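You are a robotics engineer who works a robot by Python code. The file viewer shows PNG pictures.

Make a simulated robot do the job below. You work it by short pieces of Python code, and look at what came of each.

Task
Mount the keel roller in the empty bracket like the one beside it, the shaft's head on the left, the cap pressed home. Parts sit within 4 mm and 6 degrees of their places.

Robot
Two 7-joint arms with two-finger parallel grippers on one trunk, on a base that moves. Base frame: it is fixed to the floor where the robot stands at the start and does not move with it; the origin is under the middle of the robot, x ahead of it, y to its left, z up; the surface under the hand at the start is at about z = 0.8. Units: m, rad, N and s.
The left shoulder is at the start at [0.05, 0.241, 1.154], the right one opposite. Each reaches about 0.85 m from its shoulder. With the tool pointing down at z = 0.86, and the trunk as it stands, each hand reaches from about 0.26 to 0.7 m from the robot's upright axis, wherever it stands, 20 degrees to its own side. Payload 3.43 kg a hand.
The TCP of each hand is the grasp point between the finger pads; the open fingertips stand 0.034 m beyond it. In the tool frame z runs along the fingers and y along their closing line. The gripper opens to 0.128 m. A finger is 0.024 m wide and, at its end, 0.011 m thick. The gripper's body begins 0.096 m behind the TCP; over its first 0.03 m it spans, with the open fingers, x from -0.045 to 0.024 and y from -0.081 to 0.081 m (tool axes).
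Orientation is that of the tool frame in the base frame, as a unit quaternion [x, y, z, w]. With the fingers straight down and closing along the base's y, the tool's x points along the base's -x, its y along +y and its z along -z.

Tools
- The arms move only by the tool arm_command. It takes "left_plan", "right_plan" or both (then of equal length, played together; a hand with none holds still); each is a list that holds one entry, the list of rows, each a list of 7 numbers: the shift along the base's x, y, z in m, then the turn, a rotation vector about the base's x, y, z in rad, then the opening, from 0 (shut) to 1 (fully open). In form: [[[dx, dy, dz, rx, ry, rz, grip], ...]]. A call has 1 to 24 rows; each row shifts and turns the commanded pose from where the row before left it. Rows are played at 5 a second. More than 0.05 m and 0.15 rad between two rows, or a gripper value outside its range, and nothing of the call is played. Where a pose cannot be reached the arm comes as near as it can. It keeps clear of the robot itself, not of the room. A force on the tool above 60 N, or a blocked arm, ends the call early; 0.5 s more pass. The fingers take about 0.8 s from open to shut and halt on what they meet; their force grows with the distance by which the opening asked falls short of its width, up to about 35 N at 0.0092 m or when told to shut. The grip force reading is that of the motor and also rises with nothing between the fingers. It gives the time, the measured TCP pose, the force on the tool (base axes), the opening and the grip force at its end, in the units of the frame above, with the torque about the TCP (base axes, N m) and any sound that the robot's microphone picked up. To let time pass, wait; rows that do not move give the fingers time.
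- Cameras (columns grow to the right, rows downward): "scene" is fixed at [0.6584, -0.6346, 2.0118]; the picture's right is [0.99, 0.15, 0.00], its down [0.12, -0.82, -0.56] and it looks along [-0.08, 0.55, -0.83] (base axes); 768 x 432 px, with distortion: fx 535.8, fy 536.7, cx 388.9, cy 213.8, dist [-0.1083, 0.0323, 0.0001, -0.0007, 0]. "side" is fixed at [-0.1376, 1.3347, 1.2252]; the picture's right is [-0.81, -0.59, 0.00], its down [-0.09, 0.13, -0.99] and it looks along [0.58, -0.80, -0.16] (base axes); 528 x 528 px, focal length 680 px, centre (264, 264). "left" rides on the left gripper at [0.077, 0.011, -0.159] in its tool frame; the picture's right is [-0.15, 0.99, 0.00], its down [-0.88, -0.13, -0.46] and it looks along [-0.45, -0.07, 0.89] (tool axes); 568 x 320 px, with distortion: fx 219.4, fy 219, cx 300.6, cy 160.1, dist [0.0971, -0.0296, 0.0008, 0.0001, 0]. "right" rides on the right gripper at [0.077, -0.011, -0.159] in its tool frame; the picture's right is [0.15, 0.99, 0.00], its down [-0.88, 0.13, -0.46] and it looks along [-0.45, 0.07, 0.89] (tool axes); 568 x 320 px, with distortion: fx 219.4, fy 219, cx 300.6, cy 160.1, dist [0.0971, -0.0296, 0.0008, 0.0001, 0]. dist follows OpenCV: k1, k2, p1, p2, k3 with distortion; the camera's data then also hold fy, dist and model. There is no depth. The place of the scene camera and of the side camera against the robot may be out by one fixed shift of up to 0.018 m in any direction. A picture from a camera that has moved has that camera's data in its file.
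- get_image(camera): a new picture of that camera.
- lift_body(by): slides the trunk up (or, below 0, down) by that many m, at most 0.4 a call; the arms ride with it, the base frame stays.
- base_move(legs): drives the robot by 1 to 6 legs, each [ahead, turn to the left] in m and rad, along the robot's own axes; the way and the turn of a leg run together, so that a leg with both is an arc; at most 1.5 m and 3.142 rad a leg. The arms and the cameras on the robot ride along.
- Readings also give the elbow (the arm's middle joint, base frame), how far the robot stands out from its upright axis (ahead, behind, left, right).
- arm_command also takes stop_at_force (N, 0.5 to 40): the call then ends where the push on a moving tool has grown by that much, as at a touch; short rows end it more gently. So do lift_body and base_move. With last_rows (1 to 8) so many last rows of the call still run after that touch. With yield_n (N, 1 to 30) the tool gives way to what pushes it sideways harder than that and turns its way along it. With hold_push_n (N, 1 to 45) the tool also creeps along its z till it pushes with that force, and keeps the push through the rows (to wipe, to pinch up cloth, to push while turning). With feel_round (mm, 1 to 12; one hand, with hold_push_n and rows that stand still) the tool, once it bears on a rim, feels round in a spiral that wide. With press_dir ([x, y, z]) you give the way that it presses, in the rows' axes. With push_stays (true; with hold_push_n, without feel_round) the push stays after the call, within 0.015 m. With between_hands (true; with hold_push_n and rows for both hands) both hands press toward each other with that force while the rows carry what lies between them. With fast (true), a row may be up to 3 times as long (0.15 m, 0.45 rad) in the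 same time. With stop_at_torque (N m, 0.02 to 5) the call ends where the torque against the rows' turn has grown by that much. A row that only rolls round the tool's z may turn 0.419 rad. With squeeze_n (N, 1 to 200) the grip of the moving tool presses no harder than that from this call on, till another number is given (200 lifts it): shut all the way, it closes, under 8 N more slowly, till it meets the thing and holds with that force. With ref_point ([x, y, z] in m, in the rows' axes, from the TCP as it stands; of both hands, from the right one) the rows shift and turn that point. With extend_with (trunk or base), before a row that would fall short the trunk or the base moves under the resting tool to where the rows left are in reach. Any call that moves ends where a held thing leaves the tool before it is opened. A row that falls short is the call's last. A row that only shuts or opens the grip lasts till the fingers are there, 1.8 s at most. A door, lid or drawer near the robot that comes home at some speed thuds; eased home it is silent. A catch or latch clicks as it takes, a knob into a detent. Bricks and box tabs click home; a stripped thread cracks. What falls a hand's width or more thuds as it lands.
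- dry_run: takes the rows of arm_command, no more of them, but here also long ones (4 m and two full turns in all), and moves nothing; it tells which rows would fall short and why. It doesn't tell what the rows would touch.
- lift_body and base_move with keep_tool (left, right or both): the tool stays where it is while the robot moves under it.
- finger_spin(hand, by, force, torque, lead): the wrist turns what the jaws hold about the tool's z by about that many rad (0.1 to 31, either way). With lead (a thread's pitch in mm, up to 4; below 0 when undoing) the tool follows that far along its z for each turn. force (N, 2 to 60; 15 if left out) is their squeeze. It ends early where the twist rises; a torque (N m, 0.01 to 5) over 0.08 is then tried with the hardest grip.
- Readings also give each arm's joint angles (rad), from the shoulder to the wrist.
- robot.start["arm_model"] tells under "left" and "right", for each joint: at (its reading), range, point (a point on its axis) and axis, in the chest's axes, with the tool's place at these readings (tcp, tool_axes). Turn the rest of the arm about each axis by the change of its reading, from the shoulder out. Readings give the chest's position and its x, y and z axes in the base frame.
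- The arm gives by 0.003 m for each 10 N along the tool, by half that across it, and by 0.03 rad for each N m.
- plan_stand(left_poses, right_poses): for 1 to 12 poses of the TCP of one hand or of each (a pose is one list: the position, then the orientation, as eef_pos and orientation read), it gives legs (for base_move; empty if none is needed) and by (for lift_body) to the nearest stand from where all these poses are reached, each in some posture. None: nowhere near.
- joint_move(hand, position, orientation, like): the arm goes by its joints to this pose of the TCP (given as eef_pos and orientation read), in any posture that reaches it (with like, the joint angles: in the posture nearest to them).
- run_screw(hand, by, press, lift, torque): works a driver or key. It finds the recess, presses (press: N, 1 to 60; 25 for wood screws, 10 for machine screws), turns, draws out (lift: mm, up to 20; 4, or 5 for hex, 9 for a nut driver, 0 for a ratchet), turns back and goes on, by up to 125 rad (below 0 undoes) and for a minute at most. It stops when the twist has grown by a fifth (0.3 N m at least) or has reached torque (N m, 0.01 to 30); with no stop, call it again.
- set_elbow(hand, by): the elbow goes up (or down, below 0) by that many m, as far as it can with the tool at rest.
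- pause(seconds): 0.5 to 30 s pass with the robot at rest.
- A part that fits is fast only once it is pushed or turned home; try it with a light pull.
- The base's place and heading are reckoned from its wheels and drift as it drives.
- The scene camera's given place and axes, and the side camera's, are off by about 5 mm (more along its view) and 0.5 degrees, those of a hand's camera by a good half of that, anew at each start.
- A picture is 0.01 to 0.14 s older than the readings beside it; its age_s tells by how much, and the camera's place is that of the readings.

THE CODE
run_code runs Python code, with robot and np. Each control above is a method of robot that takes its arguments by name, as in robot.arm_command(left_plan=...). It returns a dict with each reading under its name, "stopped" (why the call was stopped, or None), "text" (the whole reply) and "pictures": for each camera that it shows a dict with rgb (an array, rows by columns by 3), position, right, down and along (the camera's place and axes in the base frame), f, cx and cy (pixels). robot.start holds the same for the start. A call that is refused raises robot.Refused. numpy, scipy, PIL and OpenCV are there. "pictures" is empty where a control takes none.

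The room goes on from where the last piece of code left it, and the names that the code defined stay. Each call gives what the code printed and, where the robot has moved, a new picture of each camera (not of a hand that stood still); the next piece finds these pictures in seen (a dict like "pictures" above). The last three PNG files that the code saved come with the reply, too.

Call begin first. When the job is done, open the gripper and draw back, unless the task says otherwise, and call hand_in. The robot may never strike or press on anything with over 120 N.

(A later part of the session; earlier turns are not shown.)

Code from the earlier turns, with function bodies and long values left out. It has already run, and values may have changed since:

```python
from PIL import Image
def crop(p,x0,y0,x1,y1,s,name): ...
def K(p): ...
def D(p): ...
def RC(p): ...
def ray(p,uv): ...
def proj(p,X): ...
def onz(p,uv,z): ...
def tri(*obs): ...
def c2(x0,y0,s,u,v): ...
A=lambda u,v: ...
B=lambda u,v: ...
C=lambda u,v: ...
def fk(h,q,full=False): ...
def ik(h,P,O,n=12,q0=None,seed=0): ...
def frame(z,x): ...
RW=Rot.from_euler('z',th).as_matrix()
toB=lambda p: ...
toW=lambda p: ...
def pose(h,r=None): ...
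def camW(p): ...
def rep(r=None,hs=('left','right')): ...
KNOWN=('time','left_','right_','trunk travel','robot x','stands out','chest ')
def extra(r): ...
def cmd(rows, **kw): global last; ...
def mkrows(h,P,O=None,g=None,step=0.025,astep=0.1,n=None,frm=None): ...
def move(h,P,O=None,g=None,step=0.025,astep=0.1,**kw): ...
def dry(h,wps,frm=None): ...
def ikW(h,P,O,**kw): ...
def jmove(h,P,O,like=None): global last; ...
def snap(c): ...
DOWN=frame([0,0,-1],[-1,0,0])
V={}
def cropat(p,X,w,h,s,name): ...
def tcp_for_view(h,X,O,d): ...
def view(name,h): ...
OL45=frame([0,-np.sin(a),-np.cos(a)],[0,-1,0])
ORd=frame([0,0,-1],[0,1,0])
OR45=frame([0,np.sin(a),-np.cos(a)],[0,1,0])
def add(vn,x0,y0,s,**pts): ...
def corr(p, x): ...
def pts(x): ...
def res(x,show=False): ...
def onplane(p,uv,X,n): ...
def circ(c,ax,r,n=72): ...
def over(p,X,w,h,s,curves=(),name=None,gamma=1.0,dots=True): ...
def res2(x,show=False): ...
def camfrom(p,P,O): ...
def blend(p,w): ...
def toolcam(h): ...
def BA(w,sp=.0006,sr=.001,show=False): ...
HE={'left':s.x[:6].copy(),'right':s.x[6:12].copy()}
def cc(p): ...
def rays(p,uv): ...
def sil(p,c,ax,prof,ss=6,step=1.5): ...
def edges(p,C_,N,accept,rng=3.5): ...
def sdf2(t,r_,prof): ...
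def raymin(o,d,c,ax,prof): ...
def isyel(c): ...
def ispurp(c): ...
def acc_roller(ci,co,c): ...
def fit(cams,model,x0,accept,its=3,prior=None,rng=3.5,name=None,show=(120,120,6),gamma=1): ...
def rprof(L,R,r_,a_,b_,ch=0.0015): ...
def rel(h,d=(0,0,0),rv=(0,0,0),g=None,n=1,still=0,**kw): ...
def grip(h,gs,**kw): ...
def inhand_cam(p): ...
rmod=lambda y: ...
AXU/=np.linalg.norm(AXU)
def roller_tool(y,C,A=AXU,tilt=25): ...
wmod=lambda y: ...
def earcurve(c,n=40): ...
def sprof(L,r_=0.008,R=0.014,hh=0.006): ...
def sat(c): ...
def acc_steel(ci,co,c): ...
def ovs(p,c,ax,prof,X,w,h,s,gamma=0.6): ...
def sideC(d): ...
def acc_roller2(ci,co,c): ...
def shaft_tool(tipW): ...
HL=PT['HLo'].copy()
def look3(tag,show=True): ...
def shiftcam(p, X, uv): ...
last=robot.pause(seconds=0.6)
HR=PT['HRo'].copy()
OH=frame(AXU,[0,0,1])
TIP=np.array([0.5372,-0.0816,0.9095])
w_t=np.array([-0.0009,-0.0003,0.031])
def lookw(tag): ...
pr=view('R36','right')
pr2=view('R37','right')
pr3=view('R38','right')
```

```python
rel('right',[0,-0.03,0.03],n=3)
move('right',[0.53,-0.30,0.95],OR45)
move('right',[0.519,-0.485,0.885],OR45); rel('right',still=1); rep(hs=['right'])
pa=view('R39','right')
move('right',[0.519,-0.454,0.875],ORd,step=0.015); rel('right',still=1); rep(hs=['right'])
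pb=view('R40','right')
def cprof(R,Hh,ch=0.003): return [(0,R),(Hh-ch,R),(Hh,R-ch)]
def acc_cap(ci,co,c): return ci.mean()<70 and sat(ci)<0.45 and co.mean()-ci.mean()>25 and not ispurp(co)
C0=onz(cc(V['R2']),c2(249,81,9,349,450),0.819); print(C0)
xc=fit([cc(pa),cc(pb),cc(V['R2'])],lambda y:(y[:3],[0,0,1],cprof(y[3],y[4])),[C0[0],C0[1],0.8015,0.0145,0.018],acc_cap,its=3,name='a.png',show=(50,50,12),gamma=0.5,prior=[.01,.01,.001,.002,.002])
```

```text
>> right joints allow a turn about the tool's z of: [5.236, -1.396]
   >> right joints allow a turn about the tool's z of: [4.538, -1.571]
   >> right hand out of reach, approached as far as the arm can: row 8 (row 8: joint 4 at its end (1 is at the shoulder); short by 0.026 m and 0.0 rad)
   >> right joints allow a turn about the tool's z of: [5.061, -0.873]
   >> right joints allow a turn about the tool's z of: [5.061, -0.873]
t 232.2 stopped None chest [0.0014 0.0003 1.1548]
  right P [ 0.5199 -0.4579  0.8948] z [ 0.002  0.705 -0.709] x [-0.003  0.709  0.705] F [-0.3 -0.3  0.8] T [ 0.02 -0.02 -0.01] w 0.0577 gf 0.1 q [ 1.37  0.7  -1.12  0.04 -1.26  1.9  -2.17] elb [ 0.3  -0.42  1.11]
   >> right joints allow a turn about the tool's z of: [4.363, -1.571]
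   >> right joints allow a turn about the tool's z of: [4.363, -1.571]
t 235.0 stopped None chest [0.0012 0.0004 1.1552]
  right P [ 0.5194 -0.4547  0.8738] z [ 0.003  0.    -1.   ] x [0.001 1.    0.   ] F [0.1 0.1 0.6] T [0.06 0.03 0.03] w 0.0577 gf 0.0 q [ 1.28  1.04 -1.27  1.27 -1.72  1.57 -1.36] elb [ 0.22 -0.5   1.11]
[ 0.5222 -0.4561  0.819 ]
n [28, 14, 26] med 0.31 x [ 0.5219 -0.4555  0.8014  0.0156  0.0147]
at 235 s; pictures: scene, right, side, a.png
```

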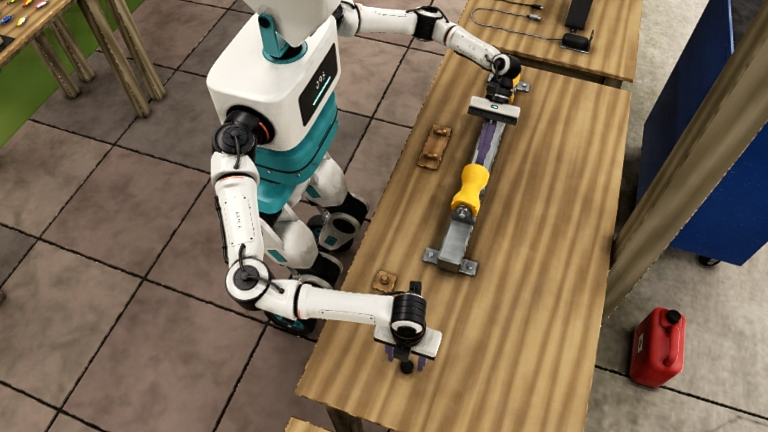

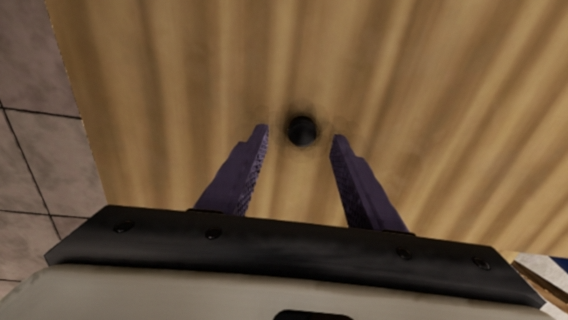

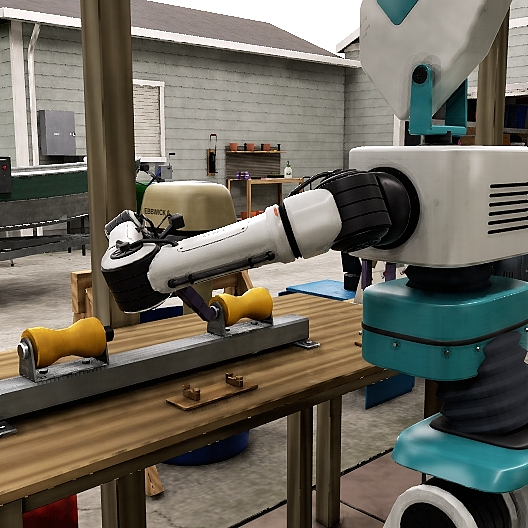

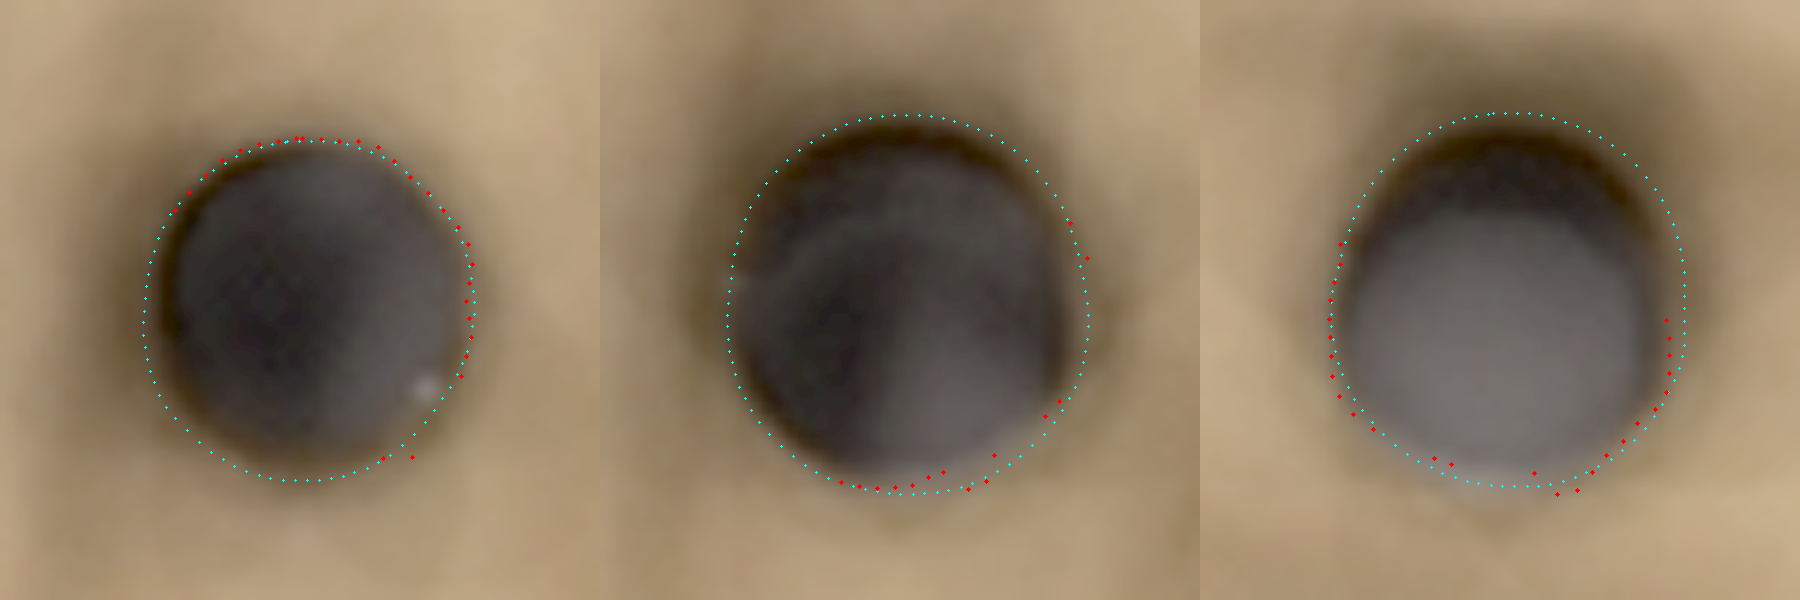

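```python
q=cc(pb); CAP=np.array([0.5217,-0.4556,0.8015])
rel('right',np.array([CAP[0],CAP[1],0.845])-q['P'],n=6,still=1)
rel('right',[0,0,-0.014],n=14,still=2,stop_at_force=2.5); rep(hs=['right'])
zt=pose('right')[0][2]-0.034; print('table z',zt)
rel('right',[0,0,0.004],n=2,still=2); rep(hs=['right'])
pr=view('R41','right'); q=cc(pr); print(q['P'])
c_t=np.array([0,0,q['P'][2]-zt]); print(c_t)
CP=cprof(0.0148,0.0175)
Image.fromarray(ovs(inhand_cam(pr),c_t,[0,0,-1],CP,c_t,100,70,12,0.5)).save('a.png')
```

```text
>> right joints allow a turn about the tool's z of: [4.363, -1.571]
   >> right joints allow a turn about the tool's z of: [4.363, -1.571]
   >> stopped in row 12 (right hand): the force on the tool changed by as much as was asked; the commanded pose now lies on the row's line, as far along as the tool got
t 239.6 stopped stopped in row 12 (right hand): the force on the tool changed by as much as was asked; the commanded pose now lies on the row's line, as far along as the tool got chest [0.0012 0.0005 1.1552]
  right P [ 0.5221 -0.4567  0.8343] z [ 0.003  0.    -1.   ] x [-0.002  1.     0.   ] F [-1.3 -0.7  0. ] T [-0.02  0.02  0.02] w 0.0577 gf 0.1 q [ 1.21  1.02 -1.28  1.22 -1.74  1.49 -1.38] elb [ 0.22 -0.49  1.1 ]
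table z 0.8003
   >> right joints allow a turn about the tool's z of: [4.363, -1.571]
t 240.4 stopped None chest [0.0013 0.0005 1.1552]
  right P [ 0.5198 -0.456   0.8371] z [ 0.003  0.    -1.   ] x [0.001 1.    0.   ] F [ 0.1 -0.5  0.4] T [0.03 0.02 0.02] w 0.0577 gf 0.1 q [ 1.22  1.02 -1.28  1.23 -1.74  1.49 -1.38] elb [ 0.22 -0.49  1.1 ]
[ 0.5207 -0.4556  0.8387]
[0.     0.     0.0384]
crop (249, 104, 12)
at 240 s; pictures: scene, right, side, a.png
```

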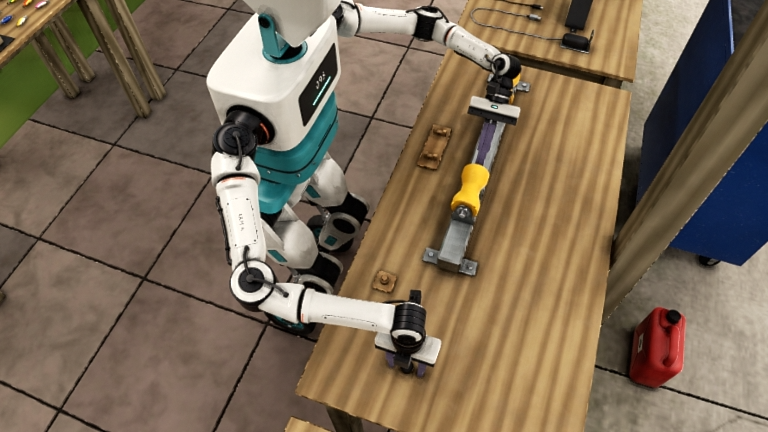

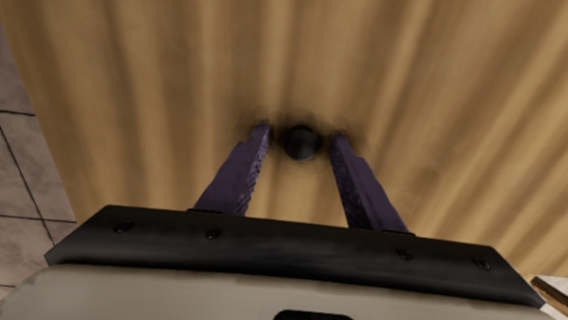

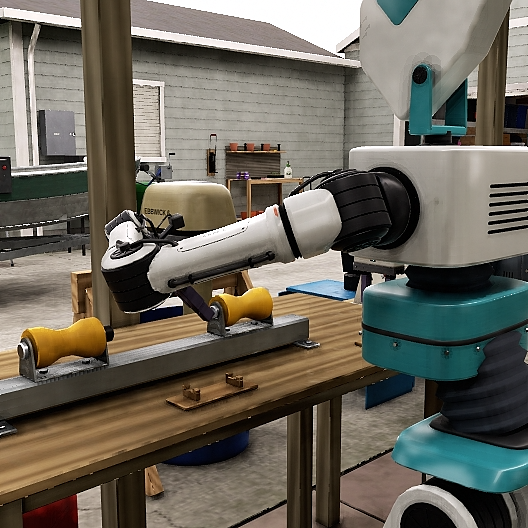

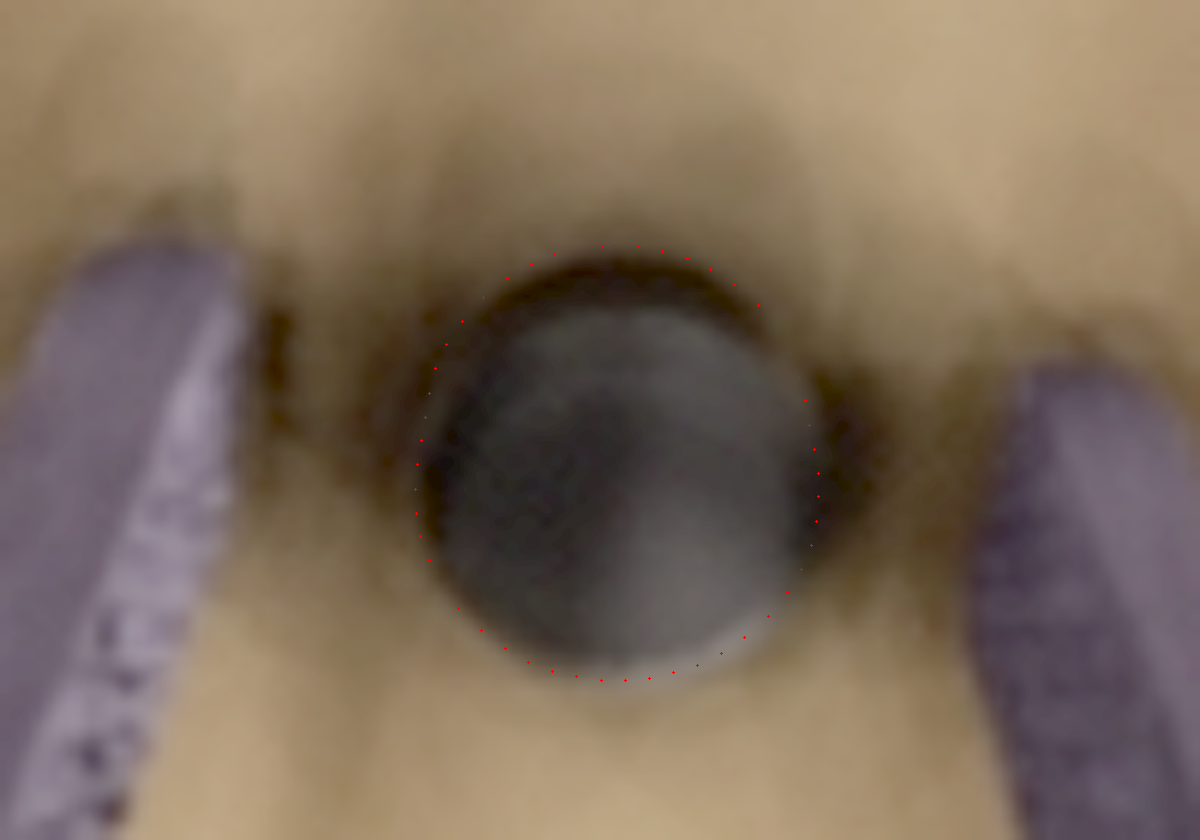

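```python
grip('right',[0.34,0.28,0.245,0.22,0.18,0.1,0,0]); rep(hs=['right'])
rel('right',[0,0,0.03],n=4,still=1); rep(hs=['right'])
pg=view('R42','right')
c_t=np.array([-0.0004,0,0.0376])
move('right',[0.52,-0.38,0.94],ORd)
move('right',[0.53,-0.25,0.96],OR45,astep=0.08)
PC=TIP-0.015*AXU-OH@c_t; print(PC)
move('right',PC+[0,-0.03,0.02],OH,astep=0.08)
move('right',PC+[0,-0.012,0],OH,step=0.008); rel('right',0.012*AXU,n=3,still=2); rep()
pr=view('R43','right'); q=cc(pr); print('rim by hand',q['P']+q['O']@c_t,'tip',TIP)
Image.fromarray(np.hstack([ovs(inhand_cam(k),c_t,[0,0,-1],CP,c_t,64,70,12,0.5) for k in (pg,pr)])).save('a.png')
_=over(q,TIP,80,90,11,[circ(TIP,AXU,.0065,24),circ(HR-[0,.003,.0015],AXU,.017,30),earcurve(HR)],'b.png',gamma=0.6)
```

```text
>> right joints allow a turn about the tool's z of: [4.363, -1.571]
t 243.4 stopped None chest [0.0012 0.0004 1.1552]
  right P [ 0.5194 -0.455   0.8386] z [-0.001 -0.002 -1.   ] x [ 0.001  1.    -0.002] F [0.1 0.3 1. ] T [-0.01 -0.    0.01] w 0.0285 gf 34.8 q [ 1.22  1.02 -1.28  1.23 -1.74  1.5  -1.38] elb [ 0.22 -0.49  1.1 ]
   >> right joints allow a turn about the tool's z of: [4.363, -1.571]
t 244.7 stopped None chest [0.0013 0.0005 1.1552]
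  right P [ 0.5179 -0.4557  0.8695] z [-0.002  0.001 -1.   ] x [0.001 1.    0.001] F [0.3 0.5 0.2] T [-0.   -0.04  0.02] w 0.0285 gf 34.6 q [ 1.27  1.03 -1.26  1.26 -1.73  1.57 -1.37] elb [ 0.22 -0.5   1.11]
   >> right joints allow a turn about the tool's z of: [4.189, -1.745]
   >> right joints allow a turn about the tool's z of: [4.363, -1.745]
[ 0.537  -0.1342  0.9099]
   >> right joints allow a turn about the tool's z of: [5.061, -1.396]
   >> right joints allow a turn about the tool's z of: [5.236, -1.396]
   >> right joints allow a turn about the tool's z of: [5.236, -1.396]
t 253.3 stopped None chest [0.0013 0.0005 1.1549]
  left P [0.5383 0.1156 0.9263] z [-0.005 -0.703 -0.711] x [-0.003 -0.711  0.703] F [-0.8 -0.1 -0.4] T [-0.03  0.    0.01] w 0.0 gf 26.1 q [ 1.14  0.7  -1.07  1.39 -1.27  1.29 -1.05] elb [0.28 0.43 1.06]
  right P [ 0.5366 -0.1343  0.91  ] z [ 0.007  1.    -0.001] x [0.001 0.001 1.   ] F [-1.2  0.2 -0.4] T [-0.   -0.03 -0.02] w 0.0285 gf 34.6 q [ 0.75  0.61 -0.78  0.99 -0.63  1.4  -1.74] elb [ 0.24 -0.41  0.97]
rim by hand [ 0.5375 -0.0972  0.9103] tip [ 0.5372 -0.0816  0.9095]
crop (267, 104, 12)
crop (267, 104, 12)
crop b.png (259, 89, 11)
at 253 s; pictures: scene, right, side, a.png, b.png
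```

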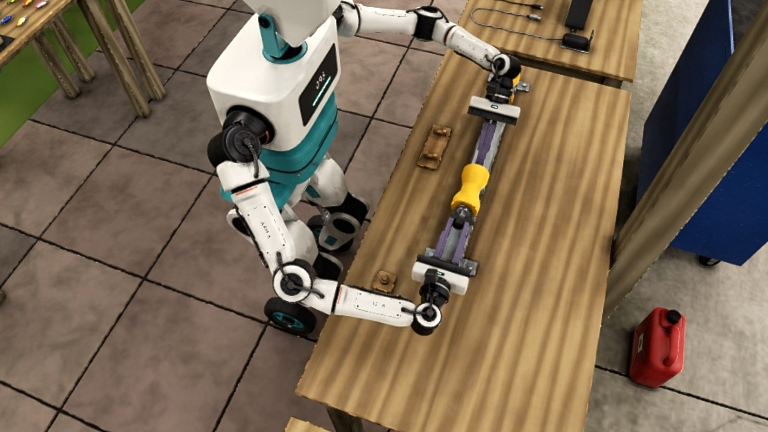

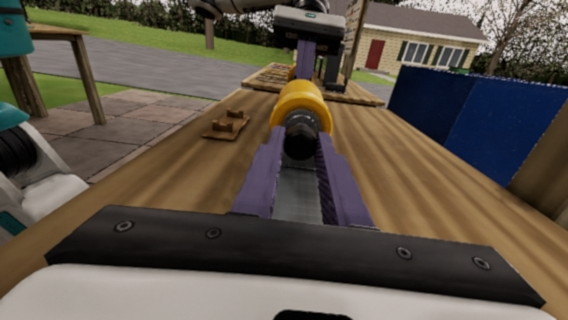

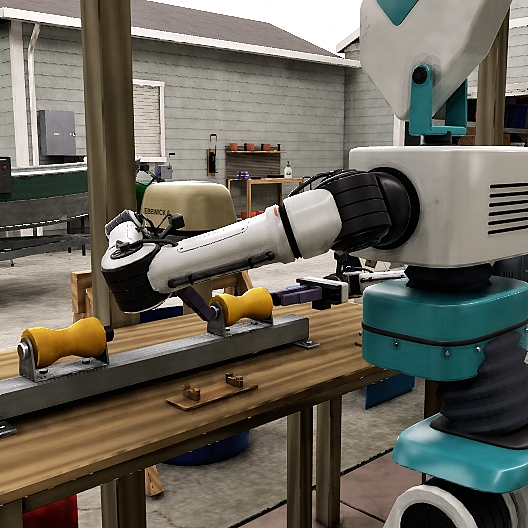

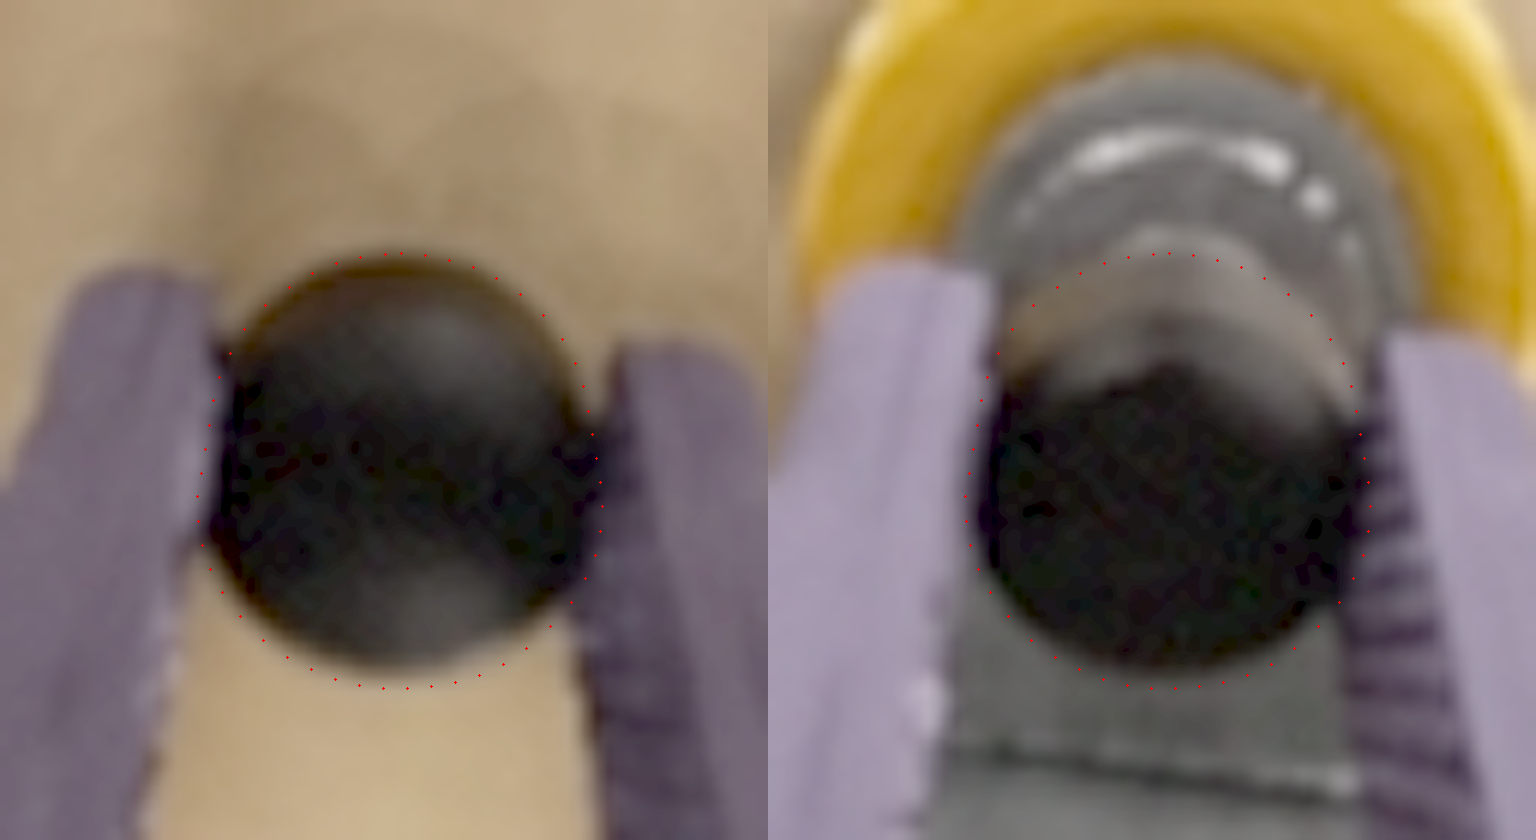

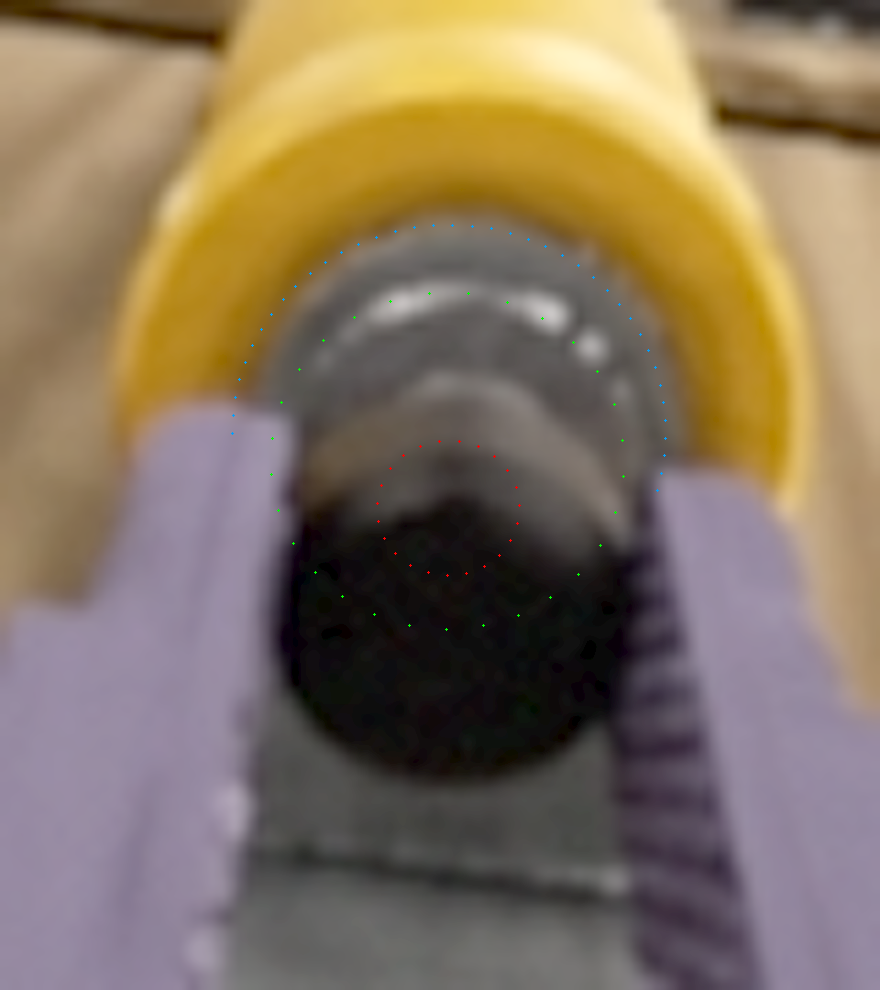

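```python
c_t=np.array([0.0003,0,0.0376])
rel('left',-0.002*AXU,n=2,still=2); rep(hs=['left'])
rel('right',[0.0012,0.0115,-0.0011],n=4,still=2,stop_at_force=3); rep(hs=['right'])
pr=view('R44','right'); q=cc(pr); print('rim by hand',q['P']+q['O']@c_t,'tip',TIP)
_=over(q,TIP,80,90,11,[circ(q['P']+q['O']@c_t,AXU,.0145,24),circ(HR-[0,.003,.0015],AXU,.017,30),earcurve(HR)],'a.png',gamma=0.6)
```

```text
>> left joints allow a turn about the tool's z of: [1.92, -4.189]
t 254.2 stopped None chest [0.0013 0.0008 1.1549]
  left P [0.5384 0.1154 0.9263] z [-0.004 -0.702 -0.712] x [-0.003 -0.712  0.702] F [ 0.4  2.  -0.5] T [ 0.05 -0.02  0.03] w 0.0 gf 26.8 q [ 1.14  0.7  -1.07  1.39 -1.27  1.29 -1.05] elb [0.28 0.43 1.06]
   >> right joints allow a turn about the tool's z of: [5.236, -1.396]
t 255.6 stopped None chest [0.0013 0.0008 1.1549]
  right P [ 0.5375 -0.1235  0.9107] z [ 0.004  1.    -0.002] x [-0.     0.002  1.   ] F [-0.9 -0.2 -0.5] T [-0.01 -0.03  0.  ] w 0.0285 gf 34.9 q [ 0.75  0.59 -0.79  1.   -0.64  1.37 -1.74] elb [ 0.24 -0.4   0.97]
rim by hand [ 0.538  -0.0851  0.9099] tip [ 0.5372 -0.0816  0.9095]
crop a.png (259, 93, 11)
at 256 s; pictures: scene, right, side, a.png
```

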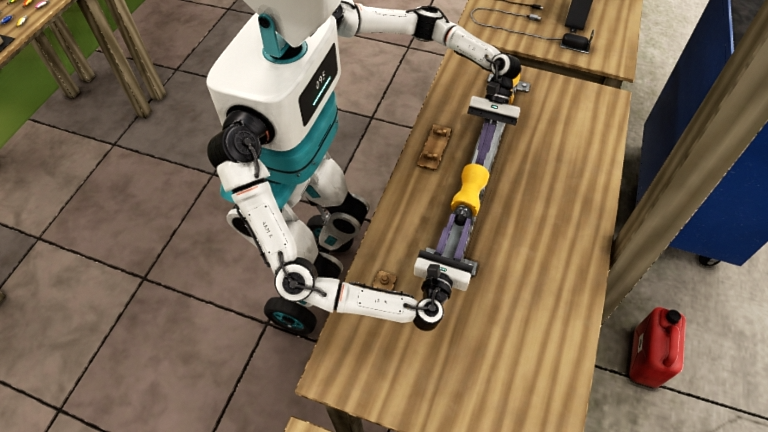

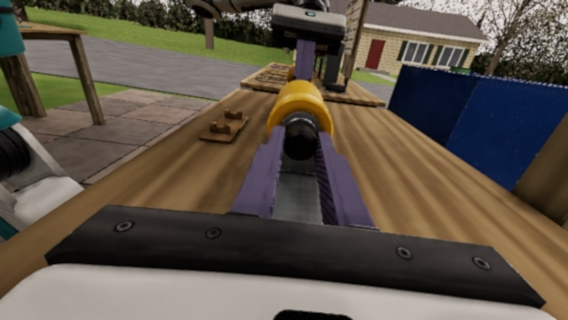

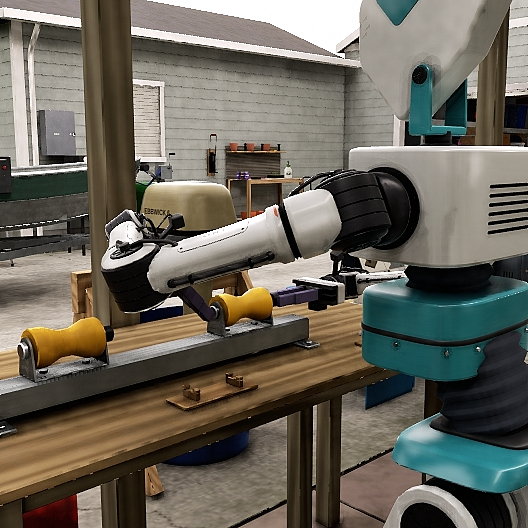

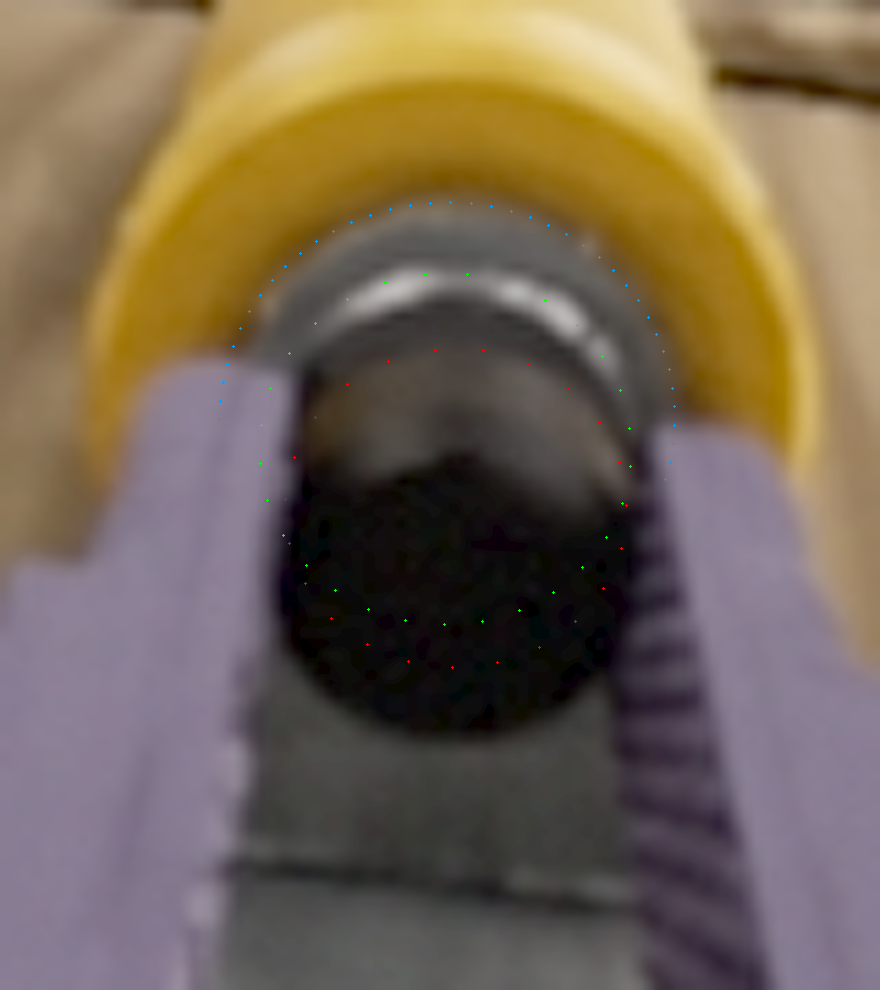

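```python
def mf(h): return (RW.T@np.array(last.get(h+'_mean force',last[h+'_wrist_force']))).round(1)
rel('left',-0.003*AXU,n=2,still=3); rep(hs=['left']); print(mf('left'))
rel('right',[0.0001,0.001,-0.0009],n=1,still=2); rep(hs=['right'])
rel('right',0.014*AXU,n=18,still=3,stop_at_force=5); rep()
pr=view('R45','right'); q=cc(pr); print('rim by hand',q['P']+q['O']@c_t,'tip',TIP)
_=over(q,TIP,80,90,11,[circ(q['P']+q['O']@c_t,AXU,.0145,24),circ(HR-[0,.003,.0015],AXU,.017,30),earcurve(HR)],'a.png',gamma=0.6)
```

```text
>> left joints allow a turn about the tool's z of: [1.92, -4.189]
t 256.7 stopped None chest [0.0016 0.0008 1.1549]
  left P [0.539  0.1141 0.9266] z [-0.005 -0.699 -0.715] x [-0.002 -0.715  0.699] F [ 0.4  9.1 -0.2] T [ 0.13 -0.03  0.03] w 0.0 gf 26.0 q [ 1.14  0.7  -1.07  1.39 -1.28  1.29 -1.04] elb [0.28 0.42 1.06]
[-0.1  7.8  0. ]
   >> right joints allow a turn about the tool's z of: [5.236, -1.396]
t 257.4 stopped None chest [0.0016 0.0008 1.1549]
  right P [ 0.5367 -0.1207  0.9086] z [ 0.006  1.    -0.002] x [0.002 0.002 1.   ] F [ 0.6  0.1 -0.5] T [-0.03 -0.02 -0.02] w 0.0285 gf 34.7 q [ 0.75  0.59 -0.79  1.   -0.64  1.36 -1.74] elb [ 0.24 -0.4   0.97]
   >> right joints allow a turn about the tool's z of: [5.236, -1.396]
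t 261.8 stopped None chest [0.0016 0.0007 1.1549]
  left P [0.5391 0.1141 0.9265] z [-0.005 -0.697 -0.717] x [-0.002 -0.717  0.697] F [0.3 7.7 0.1] T [ 0.13 -0.01  0.01] w 0.0 gf 26.1 q [ 1.14  0.7  -1.07  1.39 -1.28  1.29 -1.04] elb [0.28 0.43 1.06]
  right P [ 0.5381 -0.1077  0.9083] z [0.011 1.    0.001] x [ 0.001 -0.001  1.   ] F [ 1.9 -0.9  1.6] T [ 0.07  0.   -0.06] w 0.0285 gf 34.8 q [ 0.75  0.57 -0.79  1.02 -0.65  1.33 -1.73] elb [ 0.24 -0.4   0.97]
rim by hand [ 0.5374 -0.0686  0.9084] tip [ 0.5372 -0.0816  0.9095]
crop a.png (260, 98, 11)
at 262 s; pictures: scene, right, side, a.png
```

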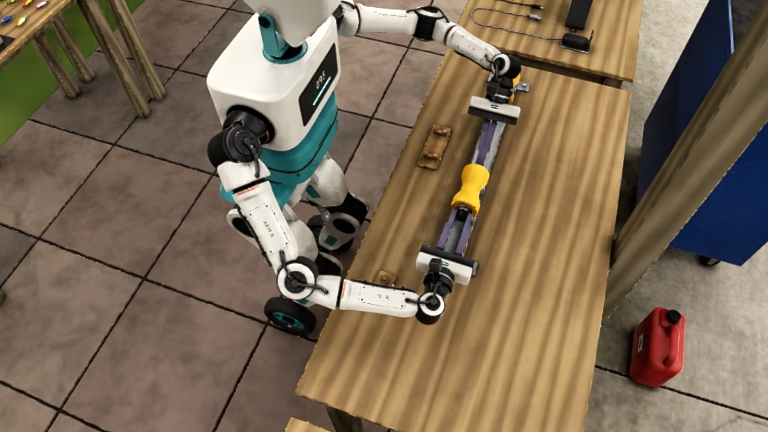

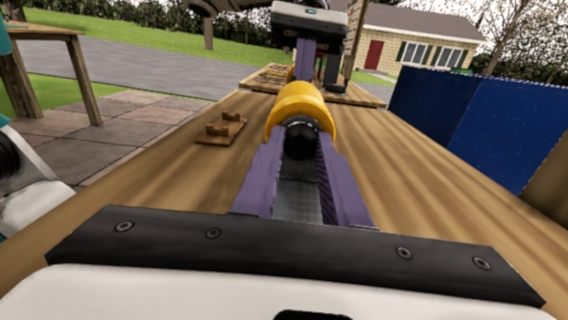

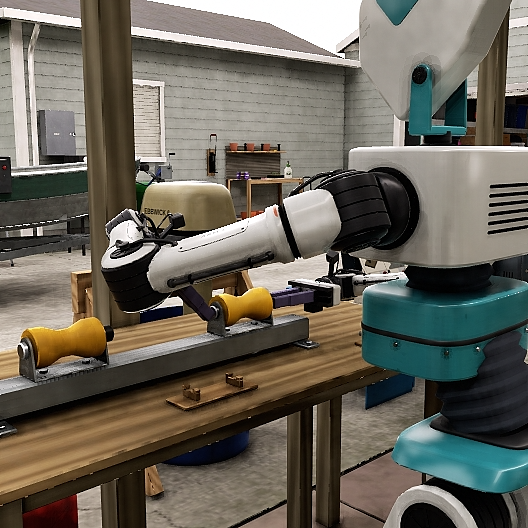

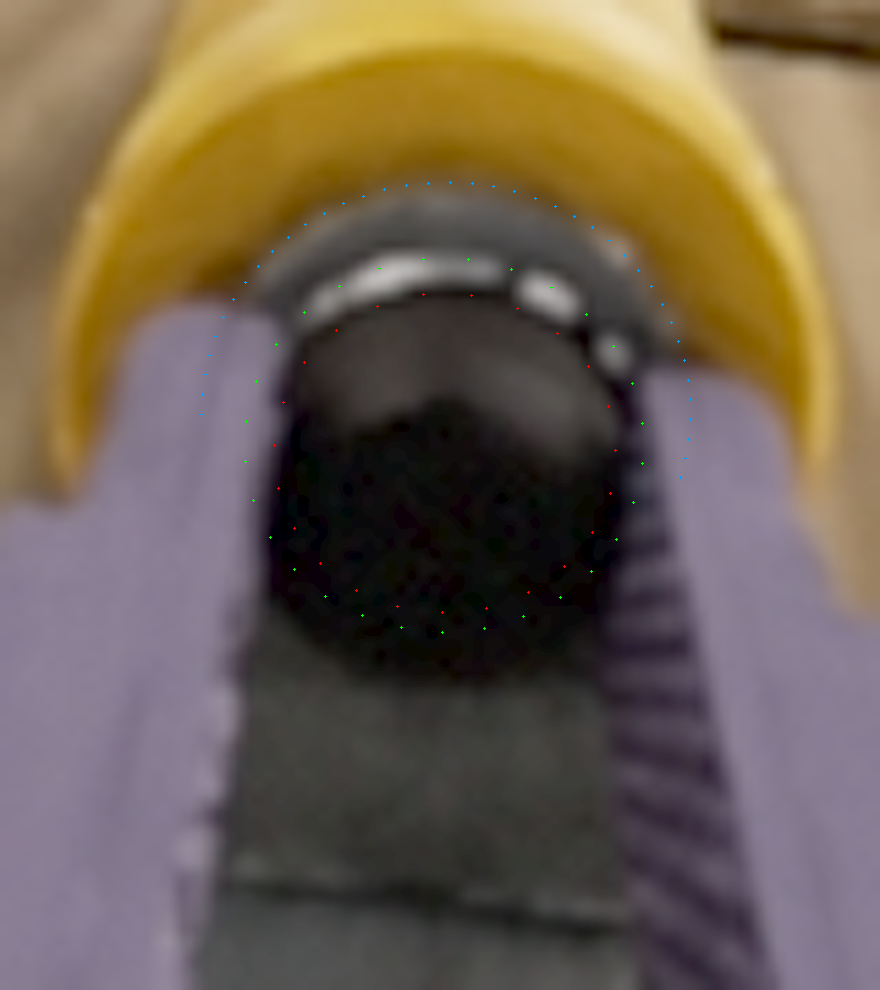

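```python
def brief():
    print('L v %.4f z %.4f'%tuple(pose('left')[0][1:]),mf('left'),'| R v %.4f'%pose('right')[0][1],mf('right'),'w',last['right_width'],last['stopped'])
import io,contextlib
def extra(r):
    for l in r['text'].split('\n'):
        if l.strip() and not l.startswith(KNOWN) and 'joints allow' not in l: print('   >>',l)
rel('left',-0.006*AXU,n=4,still=3); brief()
rel('right',0.002*AXU+[0.0003,0,0.0003],n=2,still=3); brief()
for i in range(3):
    if mf('right')[1]<-15: break
    rel('right',0.002*AXU,n=2,still=3); brief()
rep()
```

```text
L v 0.1156 z 0.9243 [ 0.4 19.   0.4] | R v -0.1076 [ 1.9 -2.5  2.4] w 0.0285 None
L v 0.1155 z 0.9242 [-0.1 18.6  0.2] | R v -0.1075 [ 0.1 -6.3  1.6] w 0.0285 None
   >> heard: snap
L v 0.1155 z 0.9242 [-0.  18.6 -0. ] | R v -0.1076 [-0.1 -9.7  1.4] w 0.0285 None
L v 0.1155 z 0.9243 [ 0.2 19.9  0.6] | R v -0.1076 [  0.4 -12.9   1.3] w 0.0285 None
L v 0.1155 z 0.9243 [-0.1 20.3  0.1] | R v -0.1075 [ -1.2 -16.7   1.9] w 0.0285 None
t 267.7 stopped None chest [ 0.0009 -0.0005  1.1551]
  left P [0.5396 0.1155 0.9243] z [ 0.001 -0.689 -0.725] x [ 0.005 -0.725  0.689] F [ 0.1 20.   0.6] T [ 0.31 -0.    0.01] w 0.0 gf 26.1 q [ 1.15  0.69 -1.08  1.39 -1.29  1.29 -1.03] elb [0.28 0.43 1.06]
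  right P [ 0.5383 -0.1075  0.9084] z [ 0.014  1.    -0.002] x [0.002 0.002 1.   ] F [ -0.7 -16.6   1.8] T [0.08 0.01 0.01] w 0.0285 gf 34.8 q [ 0.75  0.57 -0.79  1.02 -0.65  1.33 -1.73] elb [ 0.24 -0.4   0.97]
at 268 s; pictures: scene, right, side
```

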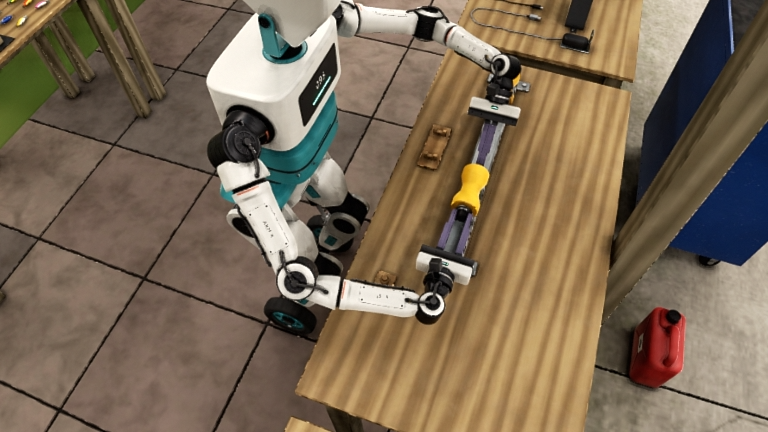

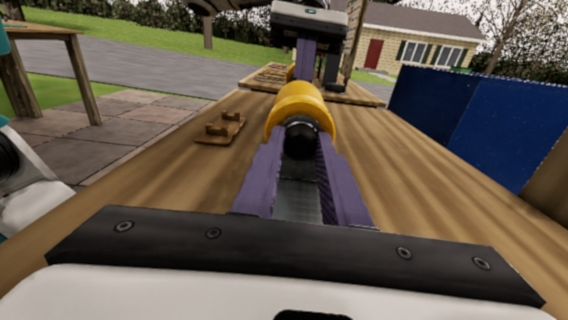

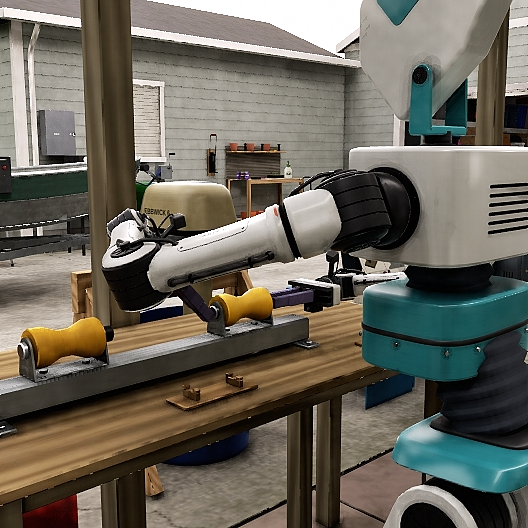

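```python
rel('right',-0.0085*AXU,n=5,still=3); brief()
rel('left',0.009*AXU,n=5,still=3); brief()
for i in range(4):
    rel('right',-0.0012*AXU,n=2,still=3); brief()
    if mf('right')[1]>4: break
f=mf('right')[1]
rel('right',max(f,0)/1800*AXU,n=2,still=3); brief()
```

```text
L v 0.1155 z 0.9241 [-0.1 18.9  0. ] | R v -0.1082 [ 3.4 -2.9 -0.4] w 0.0285 None
L v 0.1158 z 0.9248 [ 0.3  6.8 -0.1] | R v -0.1082 [ 4.4  0.6 -0.1] w 0.0285 None
L v 0.1158 z 0.9248 [ 0.1  6.2 -0.2] | R v -0.1082 [5.1 0.4 0.9] w 0.0285 None
L v 0.1159 z 0.9247 [ 0.7  5.6 -0.6] | R v -0.1082 [4.4 3.6 0.6] w 0.0285 None
L v 0.1159 z 0.9247 [ 1.1  5.3 -0.5] | R v -0.1082 [1.6 4.5 0.9] w 0.0285 None
L v 0.1159 z 0.9248 [ 0.6  6.  -0.1] | R v -0.1082 [2.1 1.2 2.6] w 0.0285 None
at 276 s; pictures: scene, right, side
```

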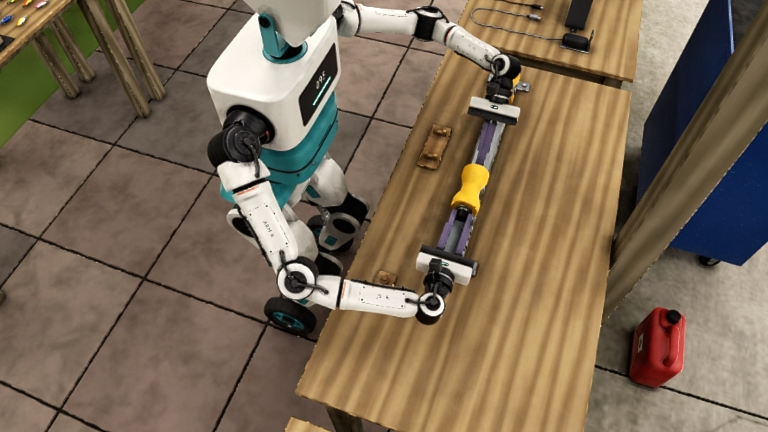

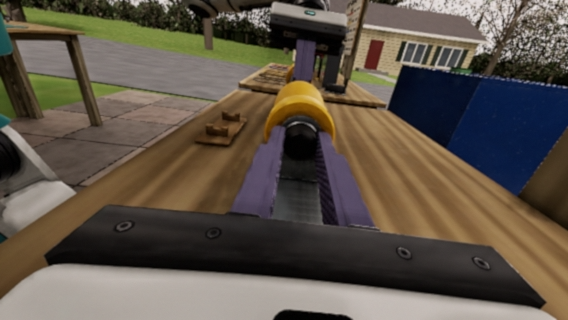

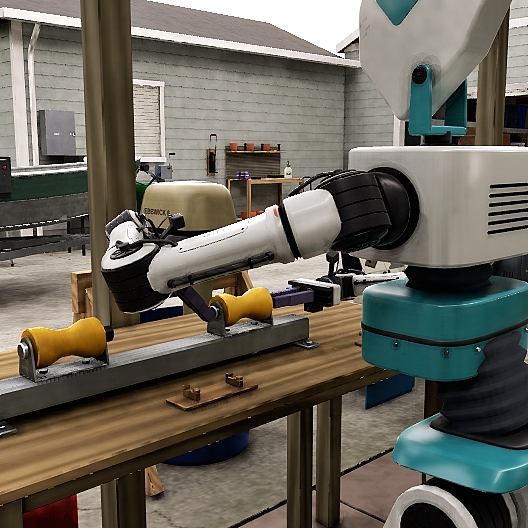

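```python
grip('right',[0.22,0.26,0.32,0.42,0.5]); brief()
rel('right',-0.04*AXU+[0,0,0.004],n=5)
rel('left',0.025*AXU+[0,0,0.003],n=5); brief()
move('right',[0.50,-0.22,1.0],OR45,g=1.0); move('right',[0.42,-0.32,1.05],ORd)
move('left',[0.53,0.16,1.0],OL45,g=1.0)
move('left',[0.55,0.065,1.0],DOWN); rel('left',still=1); rep()
ph_=view('L50','left')
move('left',[0.565,-0.06,0.985],DOWN); rel('left',still=1); rep(hs=['left'])
pc=view('L51','left')
a1=over(cc(pc),HR-[0,.005,0],80,80,10); a2=over(corr(V['L1'],HE['left']),[0.54,0.34,0.908],80,80,10)
Image.fromarray(np.hstack([a1,a2])).save('a.png')
_=over(cc(ph_),HL,120,90,9,[],'b.png')
```

```text
L v 0.1159 z 0.9249 [-0.4  5.8  0.3] | R v -0.1088 [0.6 0.2 0.5] w 0.0637 None
L v 0.1365 z 0.9266 [-0.2  0.2  0.4] | R v -0.1488 [ 0.1  0.6 -0.6] w 0.0637 None
t 291.8 stopped None chest [0.0008 0.0001 1.153 ]
  left P [0.55   0.0654 0.9993] z [-0.002 -0.    -1.   ] x [-1.    -0.     0.002] F [ 0.2 -0.2  0.6] T [0.02 0.01 0.01] w 0.1278 gf 0.1 q [ 1.6   0.2  -1.33  1.13 -1.65  1.8  -2.22] elb [0.36 0.28 1.17]
  right P [ 0.4212 -0.3198  1.0498] z [-0.005  0.009 -1.   ] x [-0.007  1.     0.009] F [ 0.4 -1.7 -0.4] T [-0.01  0.01 -0.01] w 0.1276 gf 0.2 q [ 1.6   1.08 -1.17  1.84 -1.43  1.97 -0.77] elb [ 0.22 -0.51  1.17]
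t 293.9 stopped None chest [0.0008 0.0001 1.153 ]
  left P [ 0.5633 -0.0611  0.9862] z [ 0.002  0.    -1.   ] x [-1.    -0.002 -0.002] F [ 0.7  1.2 -0.5] T [ 0.02  0.01 -0.02] w 0.1278 gf 0.0 q [ 1.65 -0.27 -1.38  0.54 -1.68  1.72 -2.34] elb [0.34 0.14 1.18]
crop None (250, 61, 10)
crop None (264, 63, 10)
crop b.png (250, 63, 9)
at 294 s; pictures: scene, right, left, side, a.png, b.png
```

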